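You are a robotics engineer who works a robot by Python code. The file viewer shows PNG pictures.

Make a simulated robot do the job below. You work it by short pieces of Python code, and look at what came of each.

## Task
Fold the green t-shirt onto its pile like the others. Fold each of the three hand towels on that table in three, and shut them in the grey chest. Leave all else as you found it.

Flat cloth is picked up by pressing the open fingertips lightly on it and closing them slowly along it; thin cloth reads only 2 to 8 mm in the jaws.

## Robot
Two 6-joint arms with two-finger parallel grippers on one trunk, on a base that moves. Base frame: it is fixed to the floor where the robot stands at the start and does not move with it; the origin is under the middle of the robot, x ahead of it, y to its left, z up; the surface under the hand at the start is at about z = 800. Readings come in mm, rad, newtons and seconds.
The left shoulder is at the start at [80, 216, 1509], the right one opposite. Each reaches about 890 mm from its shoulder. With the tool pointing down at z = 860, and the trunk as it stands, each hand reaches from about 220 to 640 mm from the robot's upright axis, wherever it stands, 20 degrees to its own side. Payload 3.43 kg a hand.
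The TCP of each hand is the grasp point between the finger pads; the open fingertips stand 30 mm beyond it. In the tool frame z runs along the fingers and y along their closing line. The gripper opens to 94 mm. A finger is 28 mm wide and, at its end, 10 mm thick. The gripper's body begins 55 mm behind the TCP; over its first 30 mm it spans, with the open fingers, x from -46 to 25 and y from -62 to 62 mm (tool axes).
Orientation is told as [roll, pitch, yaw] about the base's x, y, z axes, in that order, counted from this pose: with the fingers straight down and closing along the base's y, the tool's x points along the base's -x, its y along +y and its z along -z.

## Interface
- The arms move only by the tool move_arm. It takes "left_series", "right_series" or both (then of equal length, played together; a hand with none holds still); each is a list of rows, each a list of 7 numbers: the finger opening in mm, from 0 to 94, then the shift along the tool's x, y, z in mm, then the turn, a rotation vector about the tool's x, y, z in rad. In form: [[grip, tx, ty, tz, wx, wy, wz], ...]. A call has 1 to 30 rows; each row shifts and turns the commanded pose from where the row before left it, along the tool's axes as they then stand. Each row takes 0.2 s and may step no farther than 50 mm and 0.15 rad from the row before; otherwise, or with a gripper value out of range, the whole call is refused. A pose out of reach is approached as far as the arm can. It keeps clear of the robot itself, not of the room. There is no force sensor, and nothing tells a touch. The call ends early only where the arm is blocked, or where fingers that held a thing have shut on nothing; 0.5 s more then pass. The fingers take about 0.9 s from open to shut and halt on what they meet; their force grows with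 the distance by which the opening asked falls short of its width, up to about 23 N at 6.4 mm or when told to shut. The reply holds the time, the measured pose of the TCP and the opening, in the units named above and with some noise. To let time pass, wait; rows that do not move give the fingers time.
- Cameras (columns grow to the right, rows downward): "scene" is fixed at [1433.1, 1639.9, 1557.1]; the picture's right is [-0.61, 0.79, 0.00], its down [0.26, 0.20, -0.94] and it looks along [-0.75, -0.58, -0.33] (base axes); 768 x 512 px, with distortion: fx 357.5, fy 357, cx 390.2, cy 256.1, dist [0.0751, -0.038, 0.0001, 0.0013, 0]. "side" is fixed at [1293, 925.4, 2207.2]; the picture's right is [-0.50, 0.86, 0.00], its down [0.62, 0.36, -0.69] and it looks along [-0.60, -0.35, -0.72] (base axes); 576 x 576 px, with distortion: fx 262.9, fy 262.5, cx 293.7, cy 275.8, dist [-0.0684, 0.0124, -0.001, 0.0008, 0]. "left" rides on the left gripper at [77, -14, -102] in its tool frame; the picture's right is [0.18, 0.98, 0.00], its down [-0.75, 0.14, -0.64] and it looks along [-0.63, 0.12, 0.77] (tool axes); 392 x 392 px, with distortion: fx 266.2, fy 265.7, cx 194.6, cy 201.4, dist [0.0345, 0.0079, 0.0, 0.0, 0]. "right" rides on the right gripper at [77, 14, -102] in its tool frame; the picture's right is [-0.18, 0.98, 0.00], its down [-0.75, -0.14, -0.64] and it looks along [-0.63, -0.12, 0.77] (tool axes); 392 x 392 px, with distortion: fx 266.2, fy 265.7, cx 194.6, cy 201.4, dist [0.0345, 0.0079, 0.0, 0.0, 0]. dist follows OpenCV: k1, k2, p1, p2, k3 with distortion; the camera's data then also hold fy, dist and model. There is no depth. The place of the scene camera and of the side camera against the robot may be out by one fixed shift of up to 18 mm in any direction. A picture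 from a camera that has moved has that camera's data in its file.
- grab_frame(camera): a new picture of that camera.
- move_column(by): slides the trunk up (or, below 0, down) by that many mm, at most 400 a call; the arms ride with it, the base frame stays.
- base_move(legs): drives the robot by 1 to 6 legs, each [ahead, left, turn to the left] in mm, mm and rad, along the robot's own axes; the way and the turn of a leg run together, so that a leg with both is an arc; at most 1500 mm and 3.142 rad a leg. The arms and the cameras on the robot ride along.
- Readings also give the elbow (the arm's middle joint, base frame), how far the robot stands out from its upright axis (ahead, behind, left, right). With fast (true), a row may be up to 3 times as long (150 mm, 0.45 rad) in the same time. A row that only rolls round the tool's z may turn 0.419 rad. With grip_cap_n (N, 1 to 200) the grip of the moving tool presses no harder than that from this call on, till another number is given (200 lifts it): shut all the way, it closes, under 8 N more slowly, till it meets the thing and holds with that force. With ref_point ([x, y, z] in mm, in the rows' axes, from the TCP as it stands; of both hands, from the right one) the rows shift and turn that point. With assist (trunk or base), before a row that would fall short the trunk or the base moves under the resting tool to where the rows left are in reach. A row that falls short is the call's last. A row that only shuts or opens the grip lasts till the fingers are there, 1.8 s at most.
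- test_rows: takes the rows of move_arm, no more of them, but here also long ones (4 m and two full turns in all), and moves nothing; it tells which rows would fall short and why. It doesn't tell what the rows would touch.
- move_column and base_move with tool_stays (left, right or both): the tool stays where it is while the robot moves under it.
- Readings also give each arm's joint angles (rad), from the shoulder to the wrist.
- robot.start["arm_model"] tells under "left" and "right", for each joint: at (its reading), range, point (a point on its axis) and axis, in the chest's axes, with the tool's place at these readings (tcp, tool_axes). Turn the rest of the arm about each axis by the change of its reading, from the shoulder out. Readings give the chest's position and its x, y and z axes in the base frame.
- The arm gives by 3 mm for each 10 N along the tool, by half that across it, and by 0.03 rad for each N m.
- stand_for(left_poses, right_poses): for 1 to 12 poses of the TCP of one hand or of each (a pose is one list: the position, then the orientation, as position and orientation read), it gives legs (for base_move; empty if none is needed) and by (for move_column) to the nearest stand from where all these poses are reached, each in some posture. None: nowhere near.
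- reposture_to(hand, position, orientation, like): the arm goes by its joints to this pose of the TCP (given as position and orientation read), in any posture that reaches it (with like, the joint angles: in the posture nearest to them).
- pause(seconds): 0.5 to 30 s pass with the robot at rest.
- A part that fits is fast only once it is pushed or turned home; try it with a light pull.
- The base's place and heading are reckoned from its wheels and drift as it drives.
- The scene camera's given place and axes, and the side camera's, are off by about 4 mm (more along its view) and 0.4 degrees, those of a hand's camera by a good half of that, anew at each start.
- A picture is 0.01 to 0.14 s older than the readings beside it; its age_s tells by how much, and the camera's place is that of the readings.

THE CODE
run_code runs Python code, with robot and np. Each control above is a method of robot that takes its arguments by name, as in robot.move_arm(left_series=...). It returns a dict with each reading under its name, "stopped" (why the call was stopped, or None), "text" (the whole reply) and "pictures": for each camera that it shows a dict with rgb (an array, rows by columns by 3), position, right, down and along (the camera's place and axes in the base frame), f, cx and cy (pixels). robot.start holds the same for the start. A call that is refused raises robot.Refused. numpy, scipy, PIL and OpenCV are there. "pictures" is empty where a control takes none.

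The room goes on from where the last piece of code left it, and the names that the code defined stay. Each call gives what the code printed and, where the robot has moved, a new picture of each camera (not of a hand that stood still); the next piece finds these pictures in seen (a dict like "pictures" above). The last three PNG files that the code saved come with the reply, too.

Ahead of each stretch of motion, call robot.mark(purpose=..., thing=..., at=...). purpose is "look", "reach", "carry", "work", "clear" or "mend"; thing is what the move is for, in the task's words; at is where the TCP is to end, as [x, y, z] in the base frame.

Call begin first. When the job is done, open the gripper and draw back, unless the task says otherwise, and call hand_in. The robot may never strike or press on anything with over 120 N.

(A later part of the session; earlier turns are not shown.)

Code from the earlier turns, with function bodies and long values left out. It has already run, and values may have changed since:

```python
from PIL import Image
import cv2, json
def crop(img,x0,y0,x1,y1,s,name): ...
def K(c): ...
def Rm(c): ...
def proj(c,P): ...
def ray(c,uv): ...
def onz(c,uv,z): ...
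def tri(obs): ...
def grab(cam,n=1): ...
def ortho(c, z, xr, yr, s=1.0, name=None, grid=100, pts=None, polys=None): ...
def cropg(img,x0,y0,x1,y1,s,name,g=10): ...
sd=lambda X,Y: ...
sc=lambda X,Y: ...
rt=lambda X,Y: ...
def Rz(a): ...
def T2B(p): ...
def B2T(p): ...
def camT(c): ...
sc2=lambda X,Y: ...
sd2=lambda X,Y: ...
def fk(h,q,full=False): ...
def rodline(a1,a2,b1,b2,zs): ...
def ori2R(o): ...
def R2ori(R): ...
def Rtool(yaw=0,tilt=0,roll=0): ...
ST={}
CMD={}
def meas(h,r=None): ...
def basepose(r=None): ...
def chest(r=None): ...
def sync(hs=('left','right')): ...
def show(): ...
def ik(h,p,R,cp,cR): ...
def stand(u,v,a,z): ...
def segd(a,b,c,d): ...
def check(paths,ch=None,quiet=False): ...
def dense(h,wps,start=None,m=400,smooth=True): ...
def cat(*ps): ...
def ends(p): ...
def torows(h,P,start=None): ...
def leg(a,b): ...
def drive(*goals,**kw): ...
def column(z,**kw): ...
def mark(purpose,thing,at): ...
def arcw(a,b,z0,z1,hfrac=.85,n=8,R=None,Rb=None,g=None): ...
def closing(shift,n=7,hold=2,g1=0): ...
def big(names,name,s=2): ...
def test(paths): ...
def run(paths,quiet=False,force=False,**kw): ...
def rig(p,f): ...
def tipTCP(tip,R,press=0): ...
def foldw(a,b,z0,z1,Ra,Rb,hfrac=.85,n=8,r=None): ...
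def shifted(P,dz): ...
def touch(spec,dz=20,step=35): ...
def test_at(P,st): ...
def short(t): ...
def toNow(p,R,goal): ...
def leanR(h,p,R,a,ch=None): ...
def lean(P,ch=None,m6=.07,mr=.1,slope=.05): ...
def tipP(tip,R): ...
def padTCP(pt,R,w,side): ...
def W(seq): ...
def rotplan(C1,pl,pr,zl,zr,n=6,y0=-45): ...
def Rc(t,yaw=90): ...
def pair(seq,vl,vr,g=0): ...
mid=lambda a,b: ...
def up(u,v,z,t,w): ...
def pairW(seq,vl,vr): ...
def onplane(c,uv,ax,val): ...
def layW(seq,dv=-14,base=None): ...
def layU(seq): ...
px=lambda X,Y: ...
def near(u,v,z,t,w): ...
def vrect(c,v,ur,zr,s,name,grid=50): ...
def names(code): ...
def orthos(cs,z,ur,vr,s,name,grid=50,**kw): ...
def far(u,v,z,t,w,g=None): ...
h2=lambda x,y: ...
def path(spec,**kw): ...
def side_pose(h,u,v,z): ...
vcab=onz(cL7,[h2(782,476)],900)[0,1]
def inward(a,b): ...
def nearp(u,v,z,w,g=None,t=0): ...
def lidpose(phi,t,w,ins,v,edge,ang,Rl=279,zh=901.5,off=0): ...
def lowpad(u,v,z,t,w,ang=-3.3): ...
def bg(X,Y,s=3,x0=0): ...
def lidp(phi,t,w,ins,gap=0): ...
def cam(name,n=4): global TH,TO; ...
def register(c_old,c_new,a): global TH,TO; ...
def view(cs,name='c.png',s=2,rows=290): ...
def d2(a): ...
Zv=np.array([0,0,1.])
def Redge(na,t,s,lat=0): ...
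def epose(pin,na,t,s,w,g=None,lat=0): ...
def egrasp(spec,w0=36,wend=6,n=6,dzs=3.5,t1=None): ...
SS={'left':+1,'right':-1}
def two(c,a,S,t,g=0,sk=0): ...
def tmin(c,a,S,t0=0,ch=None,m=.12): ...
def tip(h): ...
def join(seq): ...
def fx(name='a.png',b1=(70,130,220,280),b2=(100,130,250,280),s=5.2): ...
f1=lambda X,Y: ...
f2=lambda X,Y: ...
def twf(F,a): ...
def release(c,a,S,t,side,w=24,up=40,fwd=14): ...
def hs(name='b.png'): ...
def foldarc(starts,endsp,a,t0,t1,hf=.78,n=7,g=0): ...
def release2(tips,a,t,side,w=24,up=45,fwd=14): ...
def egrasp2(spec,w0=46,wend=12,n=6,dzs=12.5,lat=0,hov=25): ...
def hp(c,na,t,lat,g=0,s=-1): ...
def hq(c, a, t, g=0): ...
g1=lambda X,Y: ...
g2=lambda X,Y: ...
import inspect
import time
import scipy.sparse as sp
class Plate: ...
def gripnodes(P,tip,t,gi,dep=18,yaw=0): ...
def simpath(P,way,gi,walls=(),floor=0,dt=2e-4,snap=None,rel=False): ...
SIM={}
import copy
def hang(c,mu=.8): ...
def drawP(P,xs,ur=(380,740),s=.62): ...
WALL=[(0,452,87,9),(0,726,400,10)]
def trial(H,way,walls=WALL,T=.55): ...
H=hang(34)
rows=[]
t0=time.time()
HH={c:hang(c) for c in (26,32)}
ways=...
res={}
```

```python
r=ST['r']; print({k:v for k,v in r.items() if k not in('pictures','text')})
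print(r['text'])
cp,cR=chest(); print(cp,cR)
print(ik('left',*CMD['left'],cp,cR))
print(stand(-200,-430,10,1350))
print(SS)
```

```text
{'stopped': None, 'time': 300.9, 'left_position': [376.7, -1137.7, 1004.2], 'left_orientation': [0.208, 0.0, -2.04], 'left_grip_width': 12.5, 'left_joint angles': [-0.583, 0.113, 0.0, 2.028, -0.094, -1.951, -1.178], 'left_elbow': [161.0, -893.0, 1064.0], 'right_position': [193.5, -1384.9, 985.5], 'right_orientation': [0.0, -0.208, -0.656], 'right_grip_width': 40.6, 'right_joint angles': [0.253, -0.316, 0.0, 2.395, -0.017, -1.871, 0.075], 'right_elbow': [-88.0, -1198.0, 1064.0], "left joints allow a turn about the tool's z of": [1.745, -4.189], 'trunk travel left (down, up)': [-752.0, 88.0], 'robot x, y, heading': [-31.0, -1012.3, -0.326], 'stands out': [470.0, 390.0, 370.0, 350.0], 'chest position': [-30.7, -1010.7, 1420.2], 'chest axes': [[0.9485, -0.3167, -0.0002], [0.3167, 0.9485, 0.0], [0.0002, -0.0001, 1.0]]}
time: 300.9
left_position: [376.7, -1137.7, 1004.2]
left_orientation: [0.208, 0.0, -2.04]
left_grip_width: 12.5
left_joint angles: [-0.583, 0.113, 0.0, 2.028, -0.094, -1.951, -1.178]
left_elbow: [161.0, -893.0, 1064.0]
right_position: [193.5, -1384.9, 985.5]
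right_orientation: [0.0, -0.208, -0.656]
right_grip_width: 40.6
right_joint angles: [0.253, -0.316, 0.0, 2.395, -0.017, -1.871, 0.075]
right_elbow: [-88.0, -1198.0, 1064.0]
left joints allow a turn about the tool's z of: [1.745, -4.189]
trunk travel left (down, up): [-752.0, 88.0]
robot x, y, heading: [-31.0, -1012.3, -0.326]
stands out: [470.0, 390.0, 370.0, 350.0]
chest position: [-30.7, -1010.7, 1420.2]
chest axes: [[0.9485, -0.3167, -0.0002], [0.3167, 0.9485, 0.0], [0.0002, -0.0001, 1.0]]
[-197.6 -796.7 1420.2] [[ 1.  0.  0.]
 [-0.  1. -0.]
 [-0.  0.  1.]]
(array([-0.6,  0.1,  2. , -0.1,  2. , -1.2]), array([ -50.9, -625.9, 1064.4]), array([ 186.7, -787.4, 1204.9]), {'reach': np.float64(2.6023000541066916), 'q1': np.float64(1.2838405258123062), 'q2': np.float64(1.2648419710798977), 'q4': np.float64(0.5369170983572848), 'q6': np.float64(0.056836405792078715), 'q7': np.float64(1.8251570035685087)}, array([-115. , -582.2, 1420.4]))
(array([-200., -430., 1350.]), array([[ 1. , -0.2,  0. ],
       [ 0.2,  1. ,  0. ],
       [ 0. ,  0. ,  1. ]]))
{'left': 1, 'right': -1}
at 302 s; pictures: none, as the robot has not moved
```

```python
np.set_printoptions(suppress=True,precision=2,linewidth=170)
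pts=[(520,1060),(510,950),(605,830),(665,950),(530,838)]
for st in [(-150,-430,0),(-165,-430,10),(-180,-430,15),(-195,-430,20),(-195,-380,20),(-150,-330,0),(-150,-213,0)]:
    for Hs in (1420,1360,1300):
        ch=stand(*st,Hs); o=[]
        for u,z in pts:
            t=tmin((u,-220,z),0,180,t0=-20,ch=ch,m=.08); o.append(t)
        el=None
        if o[2] is not None:
            P=two((605,-220,830),0,180,o[2]); el=[ik(h,P[h][0],P[h][1],*ch)[1].round() for h in P]
        print(st,Hs,o,el)
```

```text
(-150, -430, 0) 1420 [np.float64(10.0), np.float64(12.0), None, None, None] None
(-150, -430, 0) 1360 [np.float64(22.0), np.float64(6.0), None, None, np.float64(26.0)] None
(-150, -430, 0) 1300 [np.float64(32.0), np.float64(14.0), None, np.float64(54.0), np.float64(16.0)] None
(-165, -430, 10) 1420 [np.float64(-2.0), np.float64(4.0), None, None, np.float64(32.0)] None
(-165, -430, 10) 1360 [np.float64(-4.0), np.float64(-2.0), None, np.float64(48.0), np.float64(16.0)] None
(-165, -430, 10) 1300 [np.float64(22.0), np.float64(-6.0), np.float64(32.0), np.float64(38.0), np.float64(8.0)] [array([ 168., -168., 1085.]), array([ 214., -470., 1104.])]
(-180, -430, 15) 1420 [np.float64(6.0), np.float64(10.0), None, None, np.float64(40.0)] None
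(-180, -430, 15) 1360 [np.float64(8.0), np.float64(6.0), None, None, np.float64(24.0)] None
(-180, -430, 15) 1300 [np.float64(24.0), np.float64(2.0), np.float64(44.0), np.float64(52.0), np.float64(16.0)] [array([ 138., -166., 1092.]), array([ 174., -478., 1047.])]
(-195, -430, 20) 1420 [np.float64(14.0), np.float64(20.0), None, None, None] None
(-195, -430, 20) 1360 [np.float64(12.0), np.float64(14.0), None, None, np.float64(38.0)] None
(-195, -430, 20) 1300 [np.float64(26.0), np.float64(12.0), None, None, np.float64(26.0)] None
(-195, -380, 20) 1420 [np.float64(14.0), np.float64(20.0), None, None, None] None
(-195, -380, 20) 1360 [np.float64(20.0), np.float64(14.0), None, None, np.float64(36.0)] None
(-195, -380, 20) 1300 [np.float64(30.0), np.float64(10.0), None, None, np.float64(24.0)] None
(-150, -330, 0) 1420 [np.float64(12.0), np.float64(0.0), None, None, np.float64(20.0)] None
(-150, -330, 0) 1360 [np.float64(24.0), np.float64(-2.0), np.float64(38.0), np.float64(38.0), np.float64(10.0)] [array([ 145., -121., 1066.]), array([ 187., -431., 1130.])]
(-150, -330, 0) 1300 [np.float64(34.0), np.float64(16.0), np.float64(24.0), np.float64(32.0), np.float64(4.0)] [array([ 190., -121., 1045.]), array([ 221., -427., 1115.])]
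(-150, -213, 0) 1420 [np.float64(8.0), np.float64(-8.0), np.float64(46.0), np.float64(36.0), np.float64(10.0)] [array([ 167.,  -59., 1151.]), array([ 162., -374., 1145.])]
(-150, -213, 0) 1360 [np.float64(22.0), np.float64(-14.0), np.float64(24.0), np.float64(26.0), np.float64(2.0)] [array([ 211.,  -62., 1138.]), array([ 208., -372., 1132.])]
(-150, -213, 0) 1300 [np.float64(32.0), np.float64(14.0), np.float64(16.0), np.float64(22.0), np.float64(-4.0)] [array([ 232.,  -63., 1108.]), array([ 230., -370., 1102.])]
at 302 s; pictures: none, as the robot has not moved
```

```python
cs=cam('scene',8); cc=cam('side',8)
fx('a.png',(190,230,320,360),(150,220,280,350),6)
Image.fromarray(np.hstack([cv2.resize(cs['rgb'][150:310,0:160],None,fx=5,fy=5,interpolation=cv2.INTER_CUBIC),cv2.resize(cc['rgb'][235:395,40:200],None,fx=5,fy=5,interpolation=cv2.INTER_CUBIC)])).save('b.png')
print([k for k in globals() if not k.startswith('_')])
```

```text
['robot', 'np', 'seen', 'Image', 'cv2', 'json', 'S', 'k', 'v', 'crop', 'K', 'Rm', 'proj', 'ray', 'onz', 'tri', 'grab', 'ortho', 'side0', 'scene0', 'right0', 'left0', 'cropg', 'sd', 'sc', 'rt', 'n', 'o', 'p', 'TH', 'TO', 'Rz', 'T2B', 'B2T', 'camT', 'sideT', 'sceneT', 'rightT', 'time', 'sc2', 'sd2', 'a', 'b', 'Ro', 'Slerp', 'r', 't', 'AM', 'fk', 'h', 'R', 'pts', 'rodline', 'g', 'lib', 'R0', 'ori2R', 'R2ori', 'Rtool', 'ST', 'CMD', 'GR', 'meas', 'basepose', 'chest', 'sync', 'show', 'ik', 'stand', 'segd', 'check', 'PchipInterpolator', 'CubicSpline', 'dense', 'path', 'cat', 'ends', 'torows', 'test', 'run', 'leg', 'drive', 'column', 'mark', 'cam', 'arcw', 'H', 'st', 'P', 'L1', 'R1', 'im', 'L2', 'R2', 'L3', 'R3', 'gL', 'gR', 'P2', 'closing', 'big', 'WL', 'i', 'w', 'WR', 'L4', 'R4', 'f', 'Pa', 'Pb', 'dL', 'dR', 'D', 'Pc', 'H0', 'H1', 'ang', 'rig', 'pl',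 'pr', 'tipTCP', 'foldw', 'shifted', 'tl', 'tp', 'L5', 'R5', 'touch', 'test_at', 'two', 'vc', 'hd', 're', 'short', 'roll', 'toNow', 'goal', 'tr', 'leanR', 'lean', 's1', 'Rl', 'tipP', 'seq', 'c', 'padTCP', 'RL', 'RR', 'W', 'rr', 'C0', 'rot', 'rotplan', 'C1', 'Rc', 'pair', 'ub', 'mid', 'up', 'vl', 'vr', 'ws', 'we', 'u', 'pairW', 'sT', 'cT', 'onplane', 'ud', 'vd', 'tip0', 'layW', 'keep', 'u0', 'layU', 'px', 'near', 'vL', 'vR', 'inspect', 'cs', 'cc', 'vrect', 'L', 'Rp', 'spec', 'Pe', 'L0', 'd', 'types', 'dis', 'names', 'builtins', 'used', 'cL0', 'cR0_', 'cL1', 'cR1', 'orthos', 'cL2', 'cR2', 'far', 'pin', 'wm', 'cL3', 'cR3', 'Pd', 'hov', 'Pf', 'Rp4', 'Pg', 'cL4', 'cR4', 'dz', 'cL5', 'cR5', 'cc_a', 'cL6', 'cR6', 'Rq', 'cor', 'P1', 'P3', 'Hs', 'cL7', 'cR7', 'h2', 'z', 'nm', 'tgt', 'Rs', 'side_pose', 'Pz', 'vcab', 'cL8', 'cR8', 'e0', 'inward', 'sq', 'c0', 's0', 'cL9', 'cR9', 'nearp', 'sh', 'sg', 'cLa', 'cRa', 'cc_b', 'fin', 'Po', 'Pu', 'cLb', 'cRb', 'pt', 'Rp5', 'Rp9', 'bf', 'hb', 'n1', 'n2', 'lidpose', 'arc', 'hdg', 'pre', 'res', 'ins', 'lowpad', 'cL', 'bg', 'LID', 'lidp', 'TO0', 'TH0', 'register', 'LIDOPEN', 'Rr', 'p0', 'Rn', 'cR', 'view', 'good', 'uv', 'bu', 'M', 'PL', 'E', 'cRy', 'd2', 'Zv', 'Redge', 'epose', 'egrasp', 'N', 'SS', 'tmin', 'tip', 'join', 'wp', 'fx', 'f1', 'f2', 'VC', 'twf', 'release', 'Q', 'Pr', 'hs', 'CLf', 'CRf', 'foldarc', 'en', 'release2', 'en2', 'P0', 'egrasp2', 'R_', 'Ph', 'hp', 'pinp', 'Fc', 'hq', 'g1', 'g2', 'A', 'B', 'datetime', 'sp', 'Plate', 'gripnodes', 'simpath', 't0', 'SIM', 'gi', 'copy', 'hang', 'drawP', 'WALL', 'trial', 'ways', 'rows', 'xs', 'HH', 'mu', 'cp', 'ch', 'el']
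at 302 s; pictures: a.png, b.png
```

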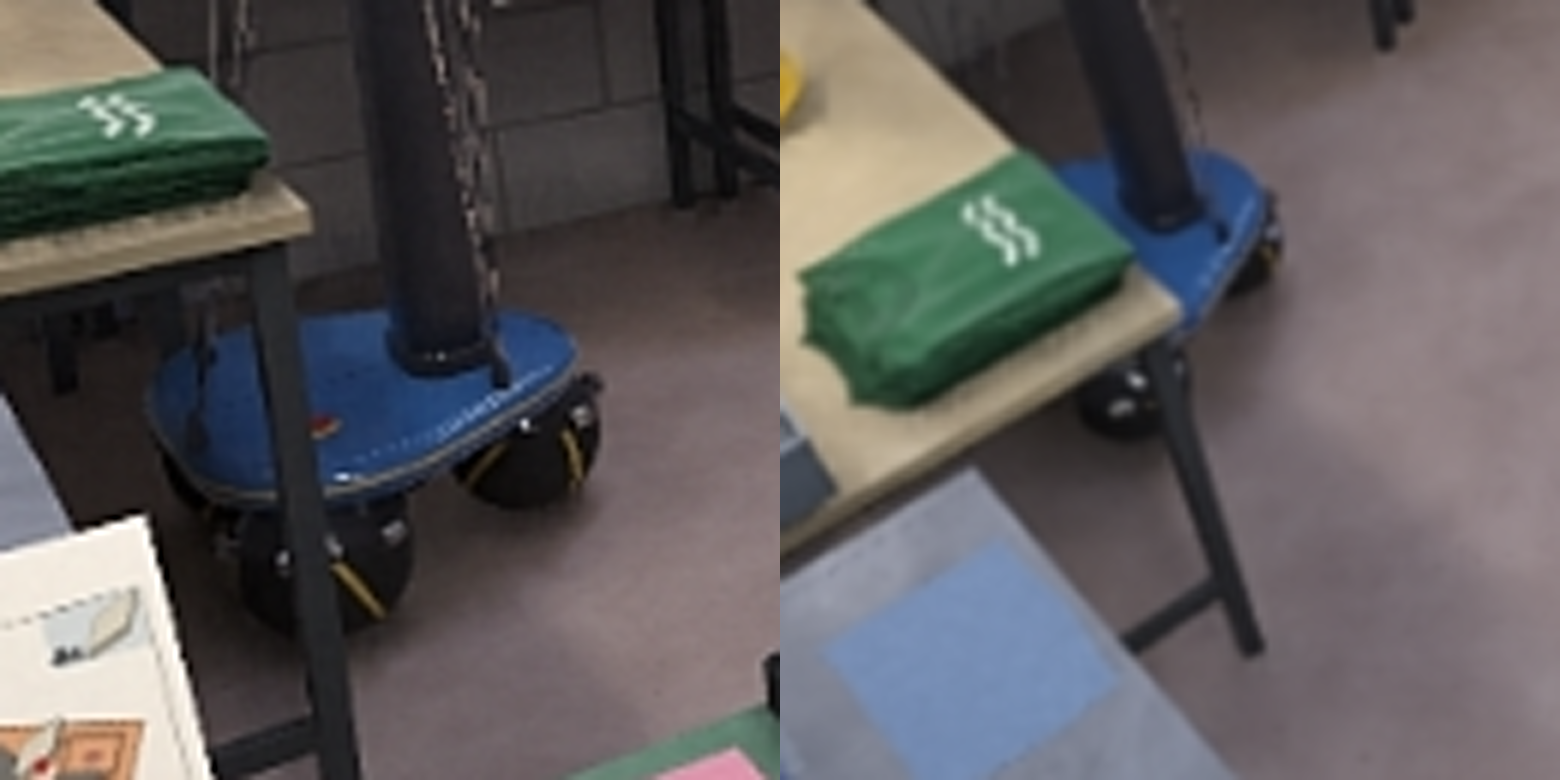

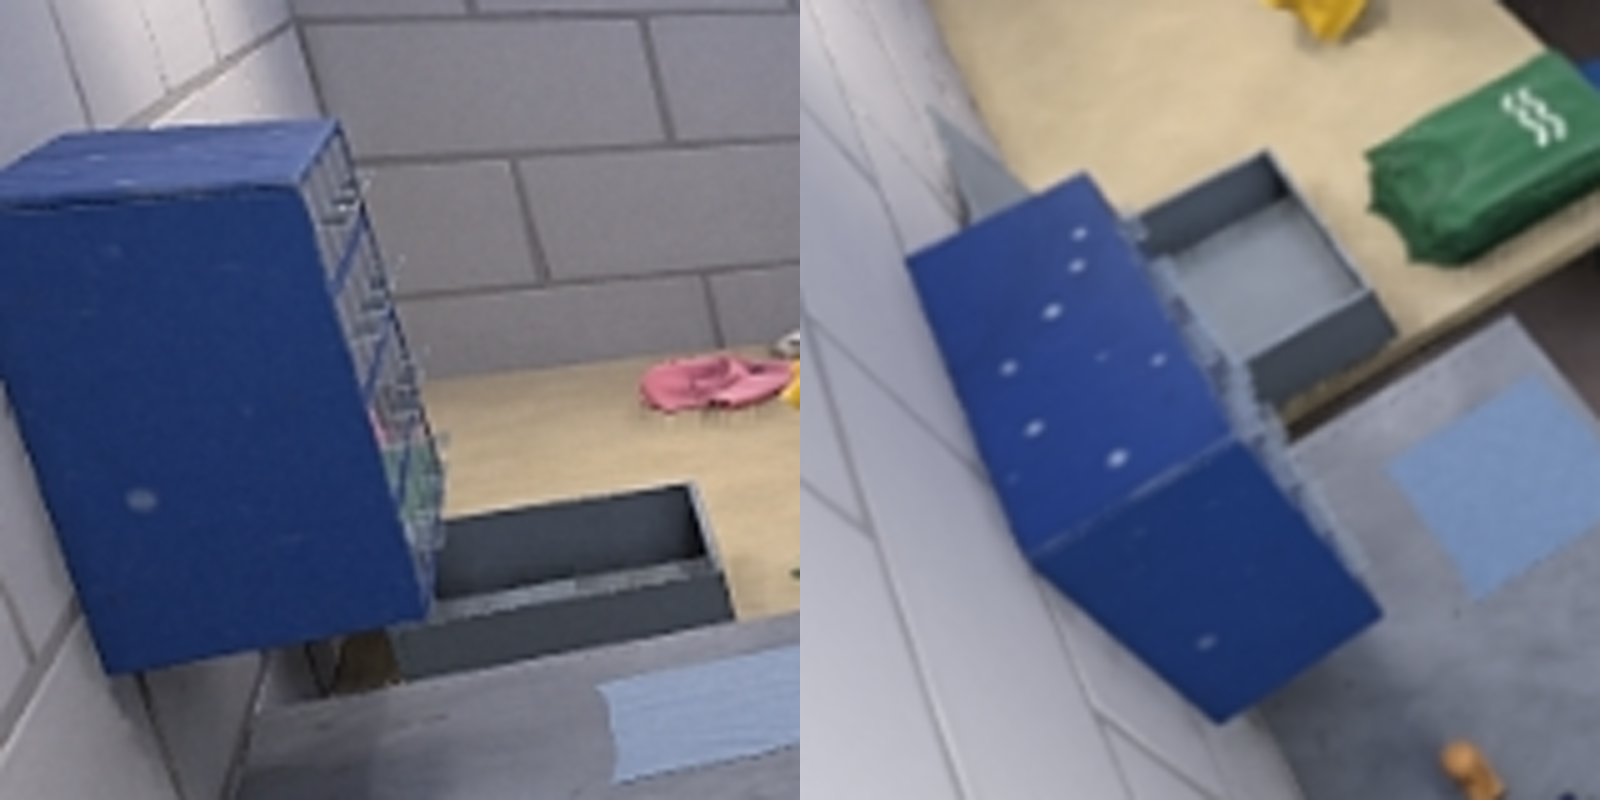

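```python
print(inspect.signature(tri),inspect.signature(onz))
s_=lambda X,Y:((X+.5)/5-.5,150+(Y+.5)/5-.5); c_=lambda X,Y:(40+(X-800+.5)/5-.5,235+(Y+.5)/5-.5)
def tr2(a,b):
    try: return tri([(cs,a),(cc,b)])
    except Exception as e: return tri(cs,a,cc,b)
print('cab top far front',tr2(s_(335,121),c_(1086,172)),'top near front',tr2(s_(297,186),c_(1240,435)),'bot near front',tr2(s_(428,617),c_(1383,615)))
s6=lambda X,Y:(190+(X+.5)/6-.5,230+(Y+.5)/6-.5); c6=lambda X,Y:(150+(X-780+.5)/6-.5,220+(Y+.5)/6-.5)
print('FL wheel',tr2(s6(325,560),c6(1135,392)),'RL wheel',tr2(s6(527,445),c6(1243,250)))
print('leg foot',onz(cc,c6(1252,655),0),'leg top',tr2(s6(268,255),c6(1155,345)))
for z in (250,):
    ortho(cs,z,(-650,250),(-1250,-350),.9,'a.png',100)
print(vcab,basepose())
```

```text
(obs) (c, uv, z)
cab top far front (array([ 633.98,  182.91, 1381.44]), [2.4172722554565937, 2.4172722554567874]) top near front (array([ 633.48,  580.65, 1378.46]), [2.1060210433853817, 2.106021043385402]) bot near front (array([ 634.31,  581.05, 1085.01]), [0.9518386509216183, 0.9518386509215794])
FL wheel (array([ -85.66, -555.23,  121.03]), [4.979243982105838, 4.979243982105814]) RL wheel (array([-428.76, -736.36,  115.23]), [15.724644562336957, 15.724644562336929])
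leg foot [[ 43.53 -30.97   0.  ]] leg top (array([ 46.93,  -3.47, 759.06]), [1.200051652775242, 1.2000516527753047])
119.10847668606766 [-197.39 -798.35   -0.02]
at 302 s; pictures: a.png
```

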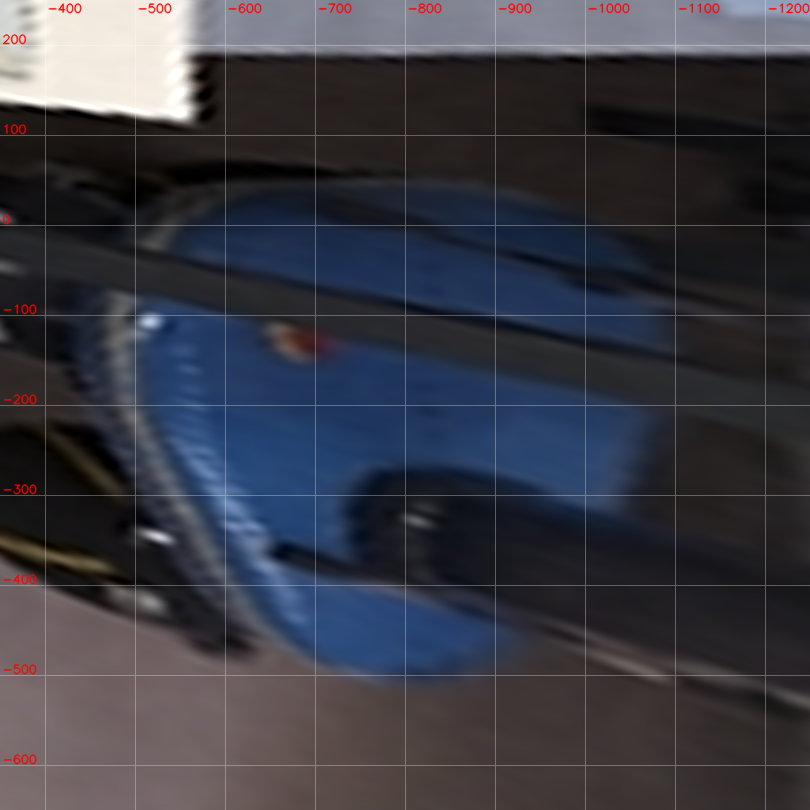

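```python
t0=time.time()
ways={'chestflip':([(600,0,260,12),(625,0,205,28),(640,0,165,28),(615,0,130,24),(585,0,95,18),(555,0,60,12),(535,0,33,8)],WALL),
'chestflip0':([(600,0,260,12),(640,0,205,0),(650,0,165,0),(615,0,130,0),(585,0,95,0),(555,0,60,0),(535,0,33,0)],WALL),
'tableflip':([(690,0,200,12),(690,0,172,12),(640,0,140,12),(590,0,105,12),(540,0,70,12),(500,0,40,12),(475,0,22,12)],())}
res={}
for k,(w,wl) in ways.items():
    for c in HH:
        for mu in (.7,1.3):
            HH[c][0].mu=mu; print(k,c,mu,end=' '); res[k,c,mu]=trial(HH[c],w,wl)
print(time.time()-t0)
Image.fromarray(np.vstack([np.hstack(drawP(*res[k,26,1.3])) for k in ways])).save('a.png')
Image.fromarray(np.vstack([np.hstack(drawP(*res[k,32,1.3])) for k in ways])).save('b.png')
```

```text
chestflip 26 0.7 zmax 43 u 510.0 664.0 corner v 103.0 wing [645. -53.   0.]
chestflip 26 1.3 zmax 33 u 499.0 683.0 corner v 53.0 wing [564. -48.   0.]
chestflip 32 0.7 zmax 11 u 461.0 615.0 corner v 150.0 wing [461. 150.  10.]
chestflip 32 1.3 zmax 0 u 507.0 663.0 corner v 150.0 wing [507. 150.   0.]
chestflip0 26 0.7 zmax 54 u 545.0 675.0 corner v 102.0 wing [641. -48.   0.]
chestflip0 26 1.3 zmax 46 u 495.0 644.0 corner v 73.0 wing [639. -78.  27.]
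chestflip0 32 0.7 zmax 0 u 492.0 648.0 corner v 150.0 wing [492. 150.   0.]
chestflip0 32 1.3 zmax 0 u 473.0 629.0 corner v 150.0 wing [473. 150.   0.]
tableflip 26 0.7 zmax 19 u 454.0 653.0 corner v 74.0 wing [511. 137.   0.]
tableflip 26 1.3 zmax 35 u 458.0 649.0 corner v 92.0 wing [581. -48.  -0.]
tableflip 32 0.7 zmax 0 u 454.0 610.0 corner v 150.0 wing [454. 150.   0.]
tableflip 32 1.3 zmax 0 u 455.0 612.0 corner v 150.0 wing [455. 150.   0.]
28.61483645439148
at 302 s; pictures: a.png, b.png
```

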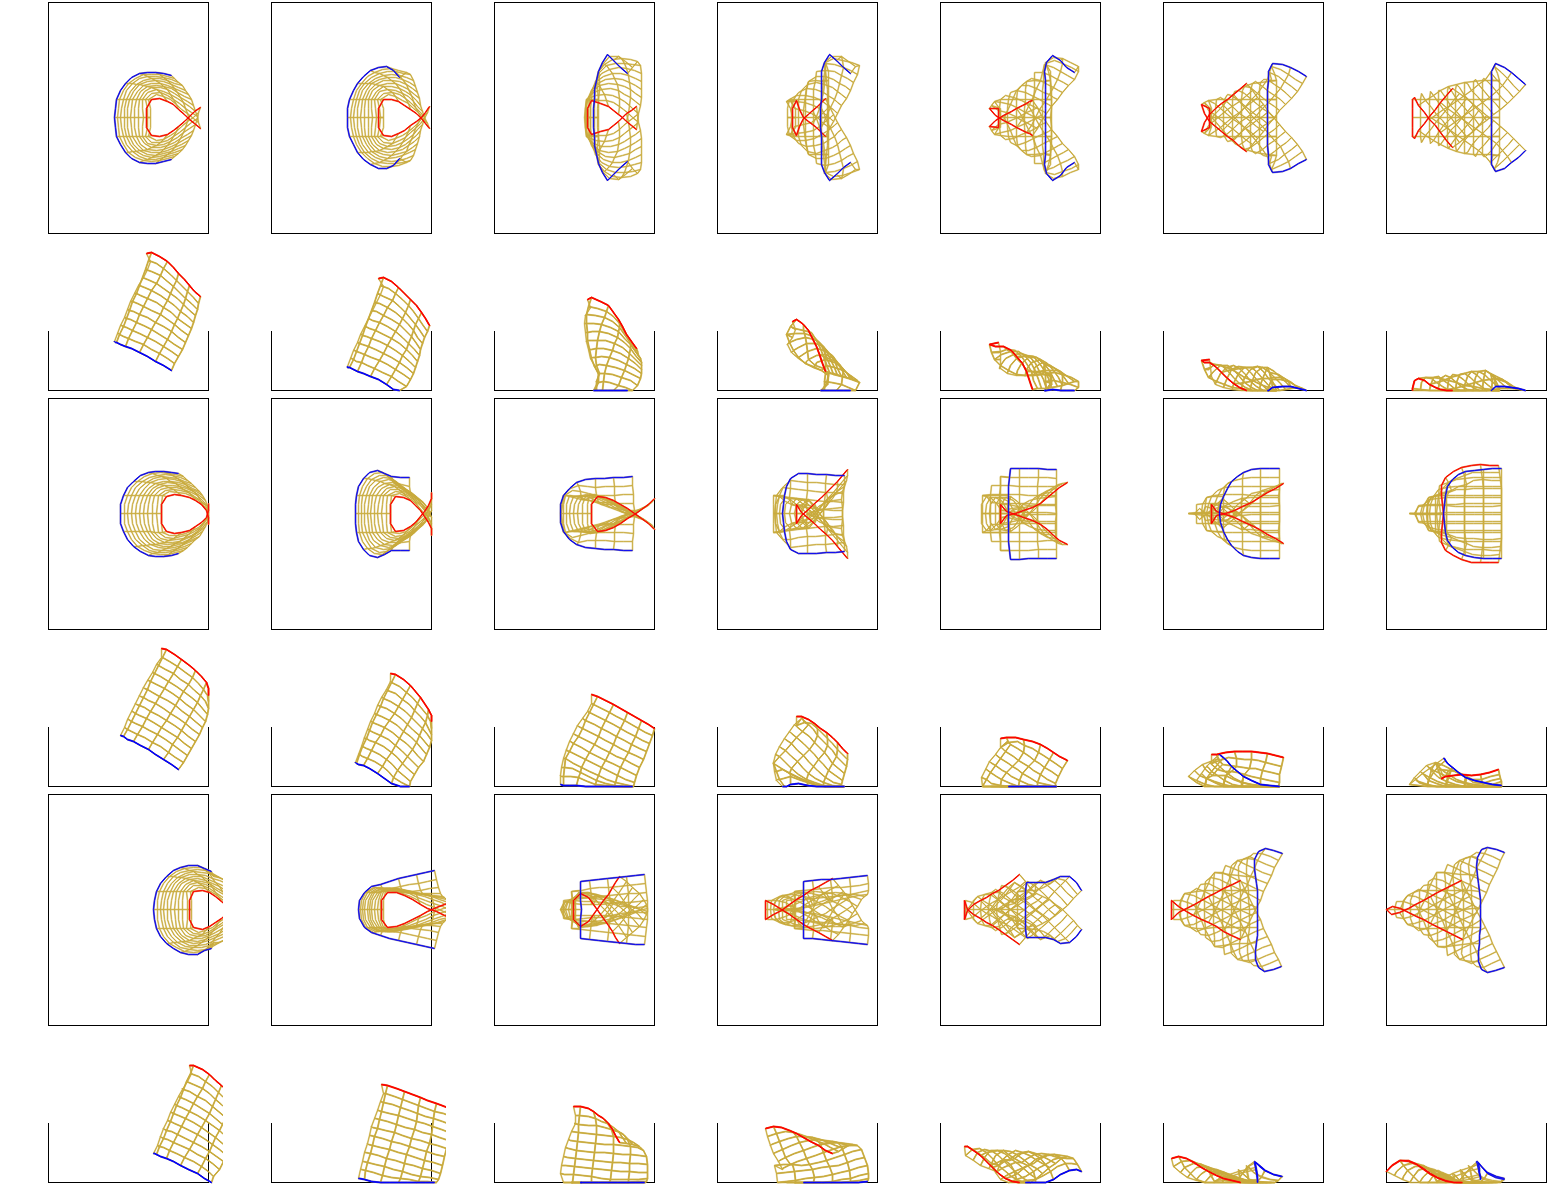

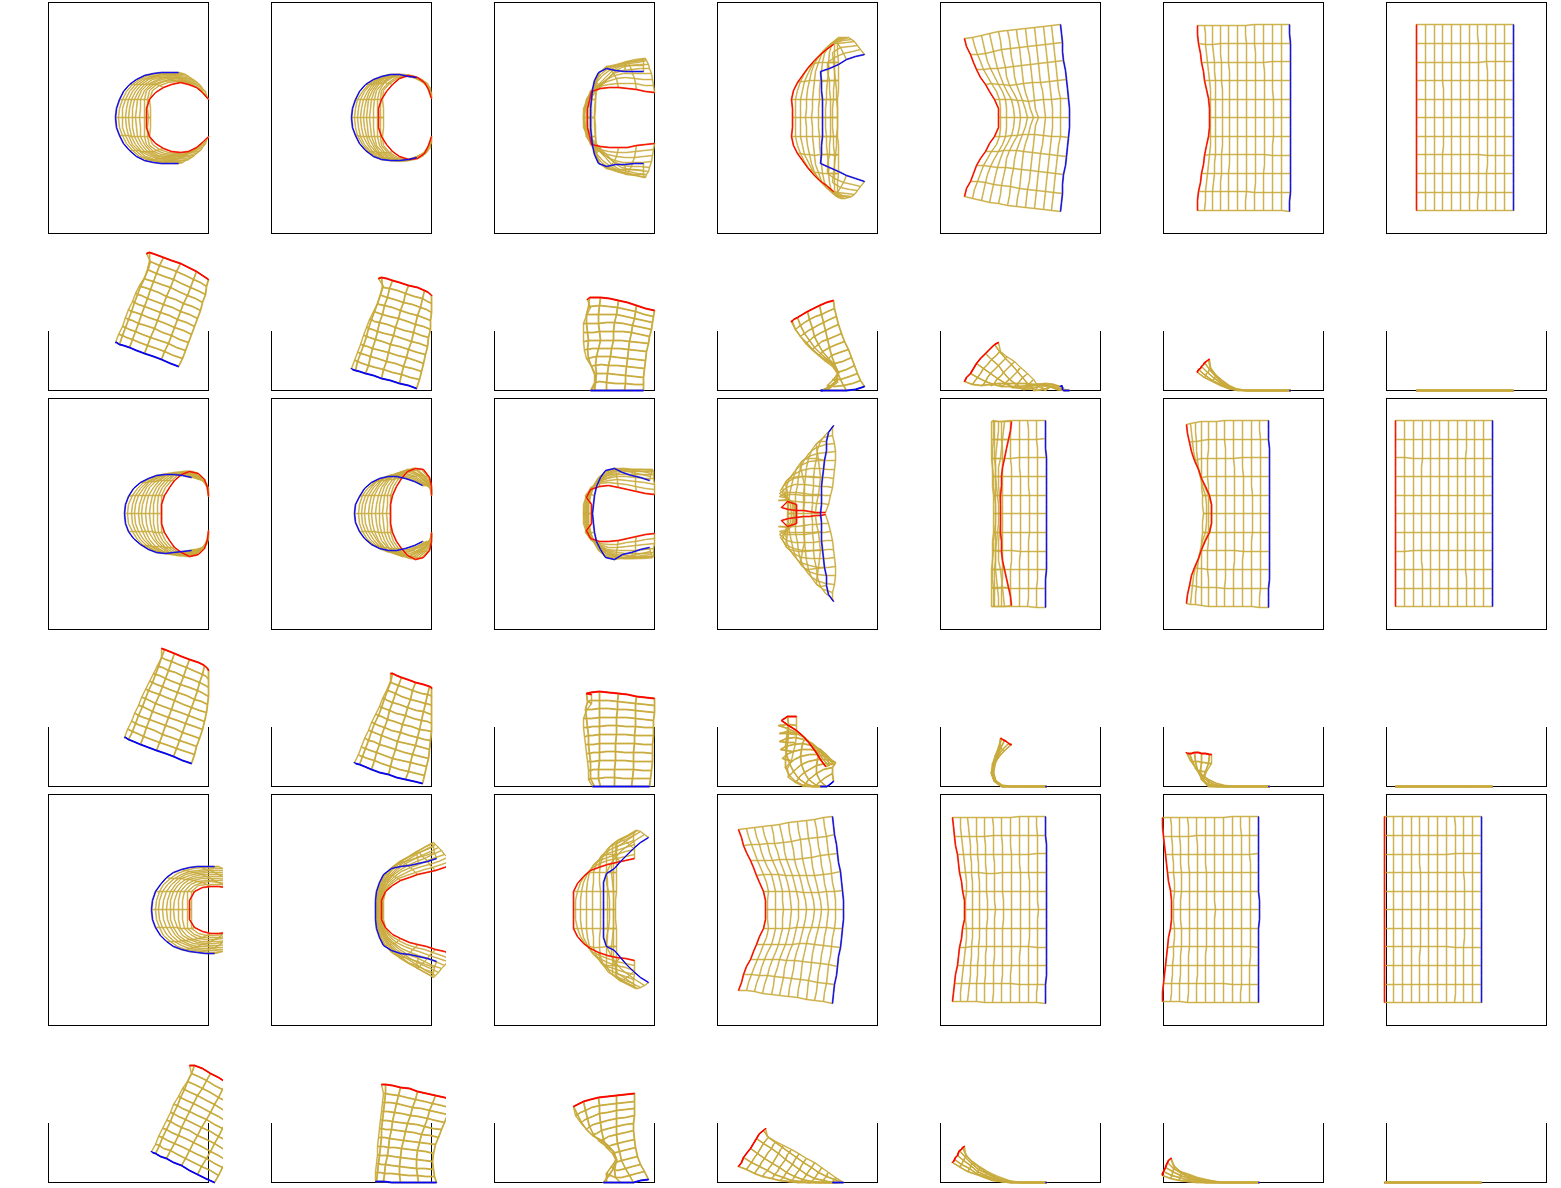

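```python
def tmin1(c,a,ch,t0=-20,m=.1):
    for t in np.arange(t0,100,2.):
        p,R,_=hq(c,a,t)
        if min(ik('left',p,R,*ch)[3].values())>m: return int(t)
pts=[(420,-290,1110),(540,-213,1085),(600,-213,1050),(635,-213,975),(585,-213,900),(535,-213,838)]
for st in [(-150,-435,0),(-175,-435,-10),(-195,-435,-20),(-210,-435,-28)]:
    for Hs in (1420,1370):
        print(st,Hs,[tmin1(p,0,stand(*st,Hs)) for p in pts])
```

```text
(-150, -435, 0) 1420 [34, 14, 4, 18, 12, 8]
(-150, -435, 0) 1370 [40, 24, 2, 14, 6, 2]
(-175, -435, -10) 1420 [34, 16, 0, 14, 10, 6]
(-175, -435, -10) 1370 [42, 26, -2, 10, 4, -2]
(-195, -435, -20) 1420 [34, 18, -2, 12, 6, 2]
(-195, -435, -20) 1370 [42, 28, -4, 8, 2, -4]
(-210, -435, -28) 1420 [36, 20, -4, 10, 6, 0]
(-210, -435, -28) 1370 [42, 28, -6, 6, 0, -6]
at 302 s; pictures: none, as the robot has not moved
```

```python
STC=(-158,-438,0)
b=basepose(); off=np.array([b[0]-STC[0],b[1]-STC[1],0])
tipA=np.array([545,-213,1108.])+off
print(tipA,tmin1(tipA,0,chest()))
P=path({'left':[hq((290,-760,1005),-7,14),hq((400,-670,1060),-3,20),hq(tipA,-1,21)]},step=32)
check(P); print(test(P)[:200])
mark('carry','yellow hand towel',(535,-213,868))
run(P)
drive(STC); sync(); show()
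cs=cam('scene'); cc=cam('side'); fx('a.png',(40,170,190,320),(70,190,220,340),5.2); big(['left','right'],'b.png',2)
```

```text
[ 505.61 -573.35 1108.  ] 16
left 13 rows {'q6': (0.03, 2)} elbow z 1066
every row is in reach
t 305.2 stopped None base [-197.39 -798.35] -1.0 chest z 1420.2
  left [ 495.03 -573.17 1135.3 ] rpy [ 20.8    0.   -91.28] w 12.5 err [ 0.17 -0.01 -0.71] q [0.03, 0.7, 0.0, 1.52, 0.02, -1.85, -1.61]
  right [  129.67 -1085.09   985.5 ] rpy [ -0.   -11.92 -19.89] w 40.6 err [-0.33 -0.09  0.5 ] q [0.25, -0.32, 0.0, 2.4, -0.02, -1.87, 0.08]
t 308.2 stopped None base [-158.74 -440.56] -0.1 chest z 1420.2
  left [ 531.08 -205.93 1135.3 ] rpy [ 21.03   0.11 -89.9 ] w 12.5 err [0. 0. 0.] q [0.03, 0.7, 0.0, 1.52, 0.01, -1.85, -1.6]
  right [ 173.66 -722.97  985.6 ] rpy [  0.   -11.92 -19.08] w 40.6 err [0. 0. 0.] q [0.25, -0.32, 0.0, 2.4, -0.02, -1.87, 0.08]
t 308.2 stopped None base [-158.74 -440.56] -0.1 chest z 1420.2
  left [ 531.08 -205.93 1135.3 ] rpy [ 21.03   0.11 -89.9 ] w 12.5 err [0. 0. 0.] q [0.03, 0.7, 0.0, 1.52, 0.01, -1.85, -1.6]
  right [ 173.66 -722.97  985.6 ] rpy [  0.   -11.92 -19.08] w 40.6 err [0. 0. 0.] q [0.25, -0.32, 0.0, 2.4, -0.02, -1.87, 0.08]
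at 309 s; pictures: scene, right, left, side, a.png, b.png
```

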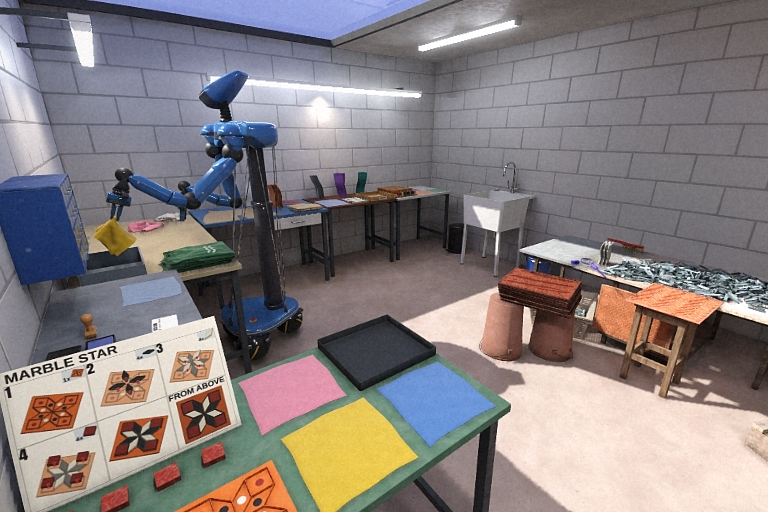

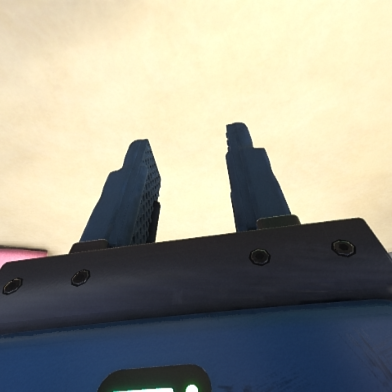

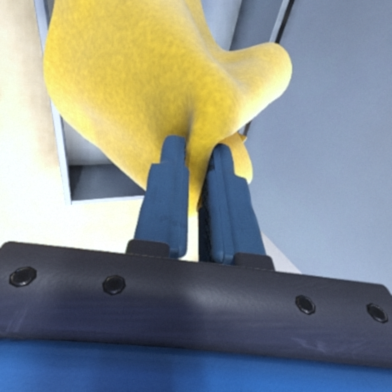

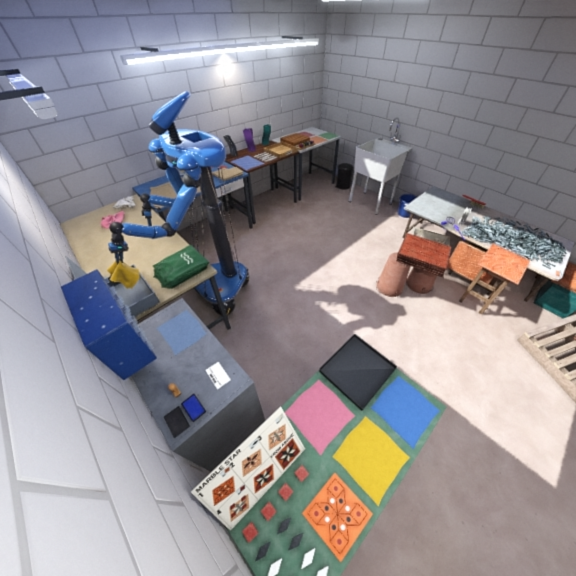

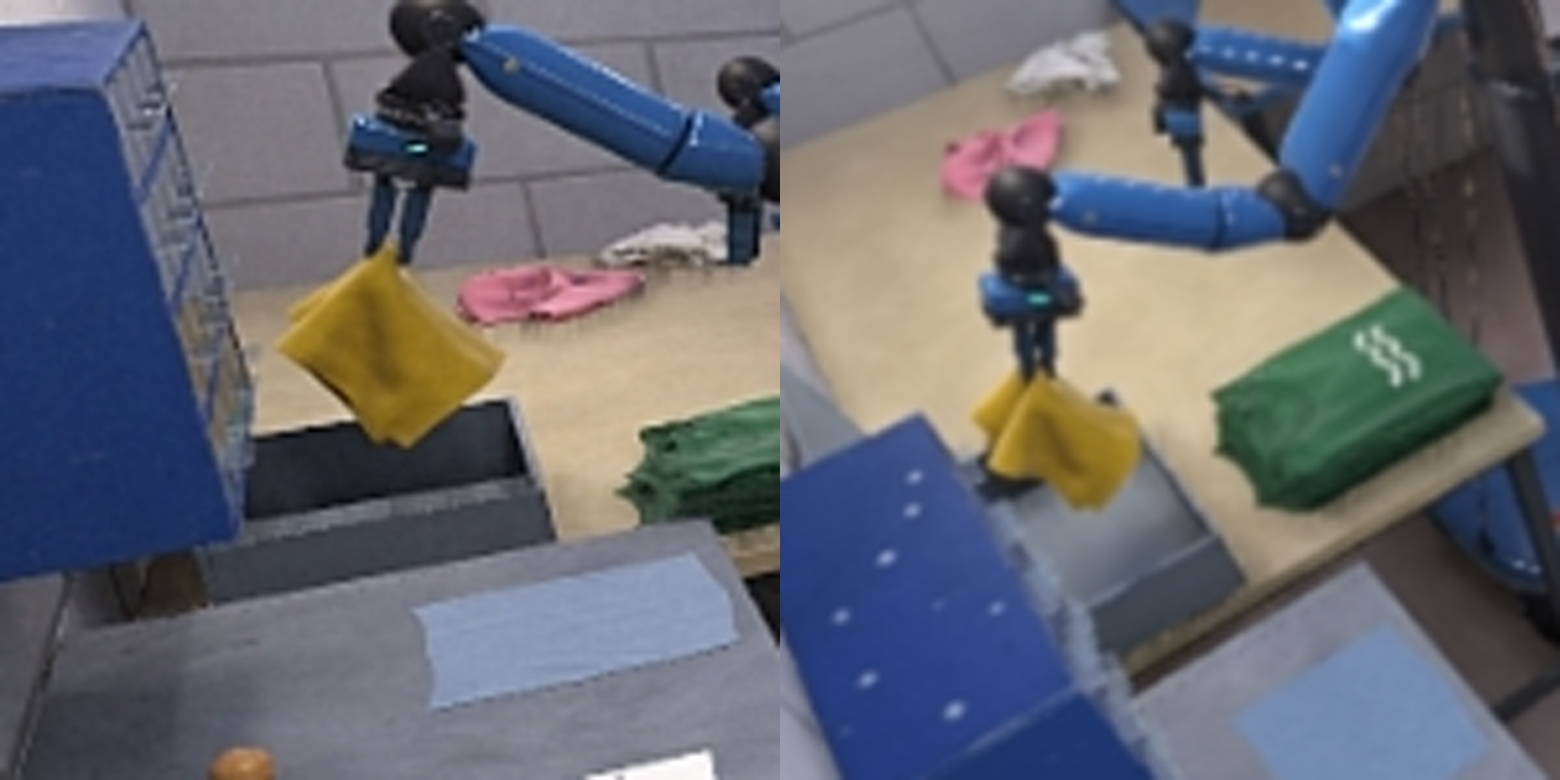

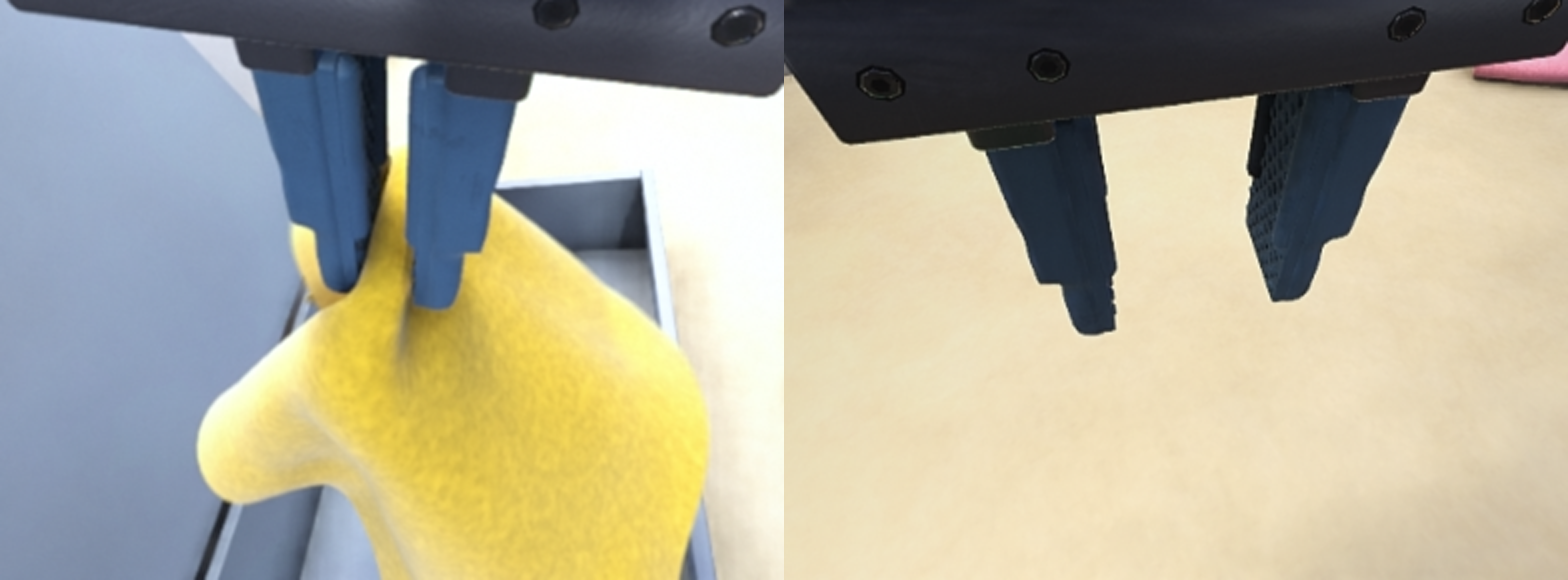

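```python
cL=cam('left')
s5=lambda X,Y:(40+(X+.5)/5.2-.5,170+(Y+.5)/5.2-.5); c5=lambda X,Y:(70+(X-780+.5)/5.2-.5,190+(Y+.5)/5.2-.5)
print('tip',CMD['left'][0]+30*CMD['left'][1][:,2])
print('near mid',tr2(s5(505,358),c5(1141,425)),'\ncorner',tr2(s5(408,448),c5(1095,510)),'\nwing',tr2(s5(278,348),c5(990,463)),'\ngrip',tr2(s5(390,243),c5(1040,370)))
print('rim corner',onz(cL,bg(653,170,2),900),'front rim',onz(cL,bg(714,570,2),900),onz(cL,bg(678,350,2),900),'right rim',onz(cL,bg(500,179,2),900))
print('floor corner',onz(cL,bg(646,249,2),805),'back floor',onz(cL,bg(300,575,2),805),onz(cL,bg(320,490,2),805))
ortho(cL,900,(400,800),(-460,0),2,'a.png',50)
```

```text
tip [ 541.85 -205.85 1107.3 ]
near mid (array([ 459.43, -151.1 , 1003.86]), [1.3644322248013068, 1.36443222480122]) 
corner (array([ 555.76, -136.45,  930.07]), [1.2688701868216077, 1.2688701868217573]) 
wing (array([ 628.42, -174.61, 1038.28]), [3.2589777529174473, 3.258977752917594]) 
grip (array([ 525.01, -170.03, 1128.78]), [2.2860289557115565, 2.286028955711309])
rim corner [[ 457.6  -412.12  900.  ]] front rim [[ 461.75 -177.31  900.  ]] [[ 460.43 -276.79  900.  ]] right rim [[ 568.64 -417.53  900.  ]]
floor corner [[ 465.8  -407.17  805.  ]] back floor [[ 718.08 -146.48  805.  ]] [[ 718.35 -198.52  805.  ]]
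at 312 s; pictures: a.png
```

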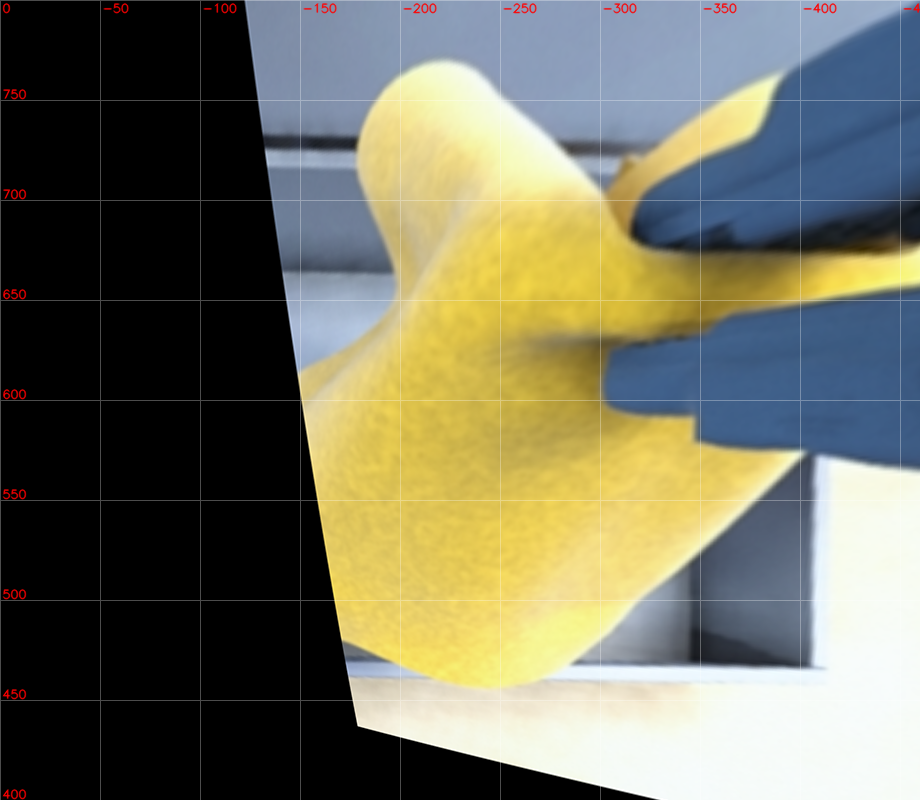

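```python
VC=-220
pts=[(600,VC,1065),(630,VC,1010),(636,VC,972),(618,VC,938),(590,VC,903),(562,VC,868),(542,VC,840)]
print([tmin1(p,0,chest()) for p in pts])
P=path({'left':[hq(pts[0],0,21),hq(pts[1],0,22),hq(pts[2],0,24),hq(pts[3],0,22)]},step=20)
check(P); run(P)
def look2(b1=(40,170,190,320),b2=(70,190,220,340),names=('left','right'),s=5.2):
    global cs,cc
    cs=cam('scene'); cc=cam('side'); fx('a.png',b1,b2,s); big(list(names),'b.png',2)
look2((55,200,165,310),(85,220,195,330),s=7)
```

```text
[4, 16, 20, 20, 16, 12, 12]
left 12 rows {'reach': (0.19, 10), 'q6': (0.19, 0)} elbow z 1170
t 317.2 stopped None base [-158.74 -440.88] -0.1 chest z 1420.2
  left [ 606.63 -221.29  966.5 ] rpy [ 22.23  -0.23 -90.02] w 12.5 err [-0.13 -1.29  0.68] q [0.0, 0.83, 0.0, 0.72, 0.0, -1.16, -1.58]
  right [ 173.33 -723.92  985.6 ] rpy [  0.   -11.92 -19.08] w 40.6 err [-0.33 -0.94  0.  ] q [0.25, -0.32, 0.0, 2.4, -0.02, -1.87, 0.08]
at 317 s; pictures: scene, left, side, a.png, b.png
```

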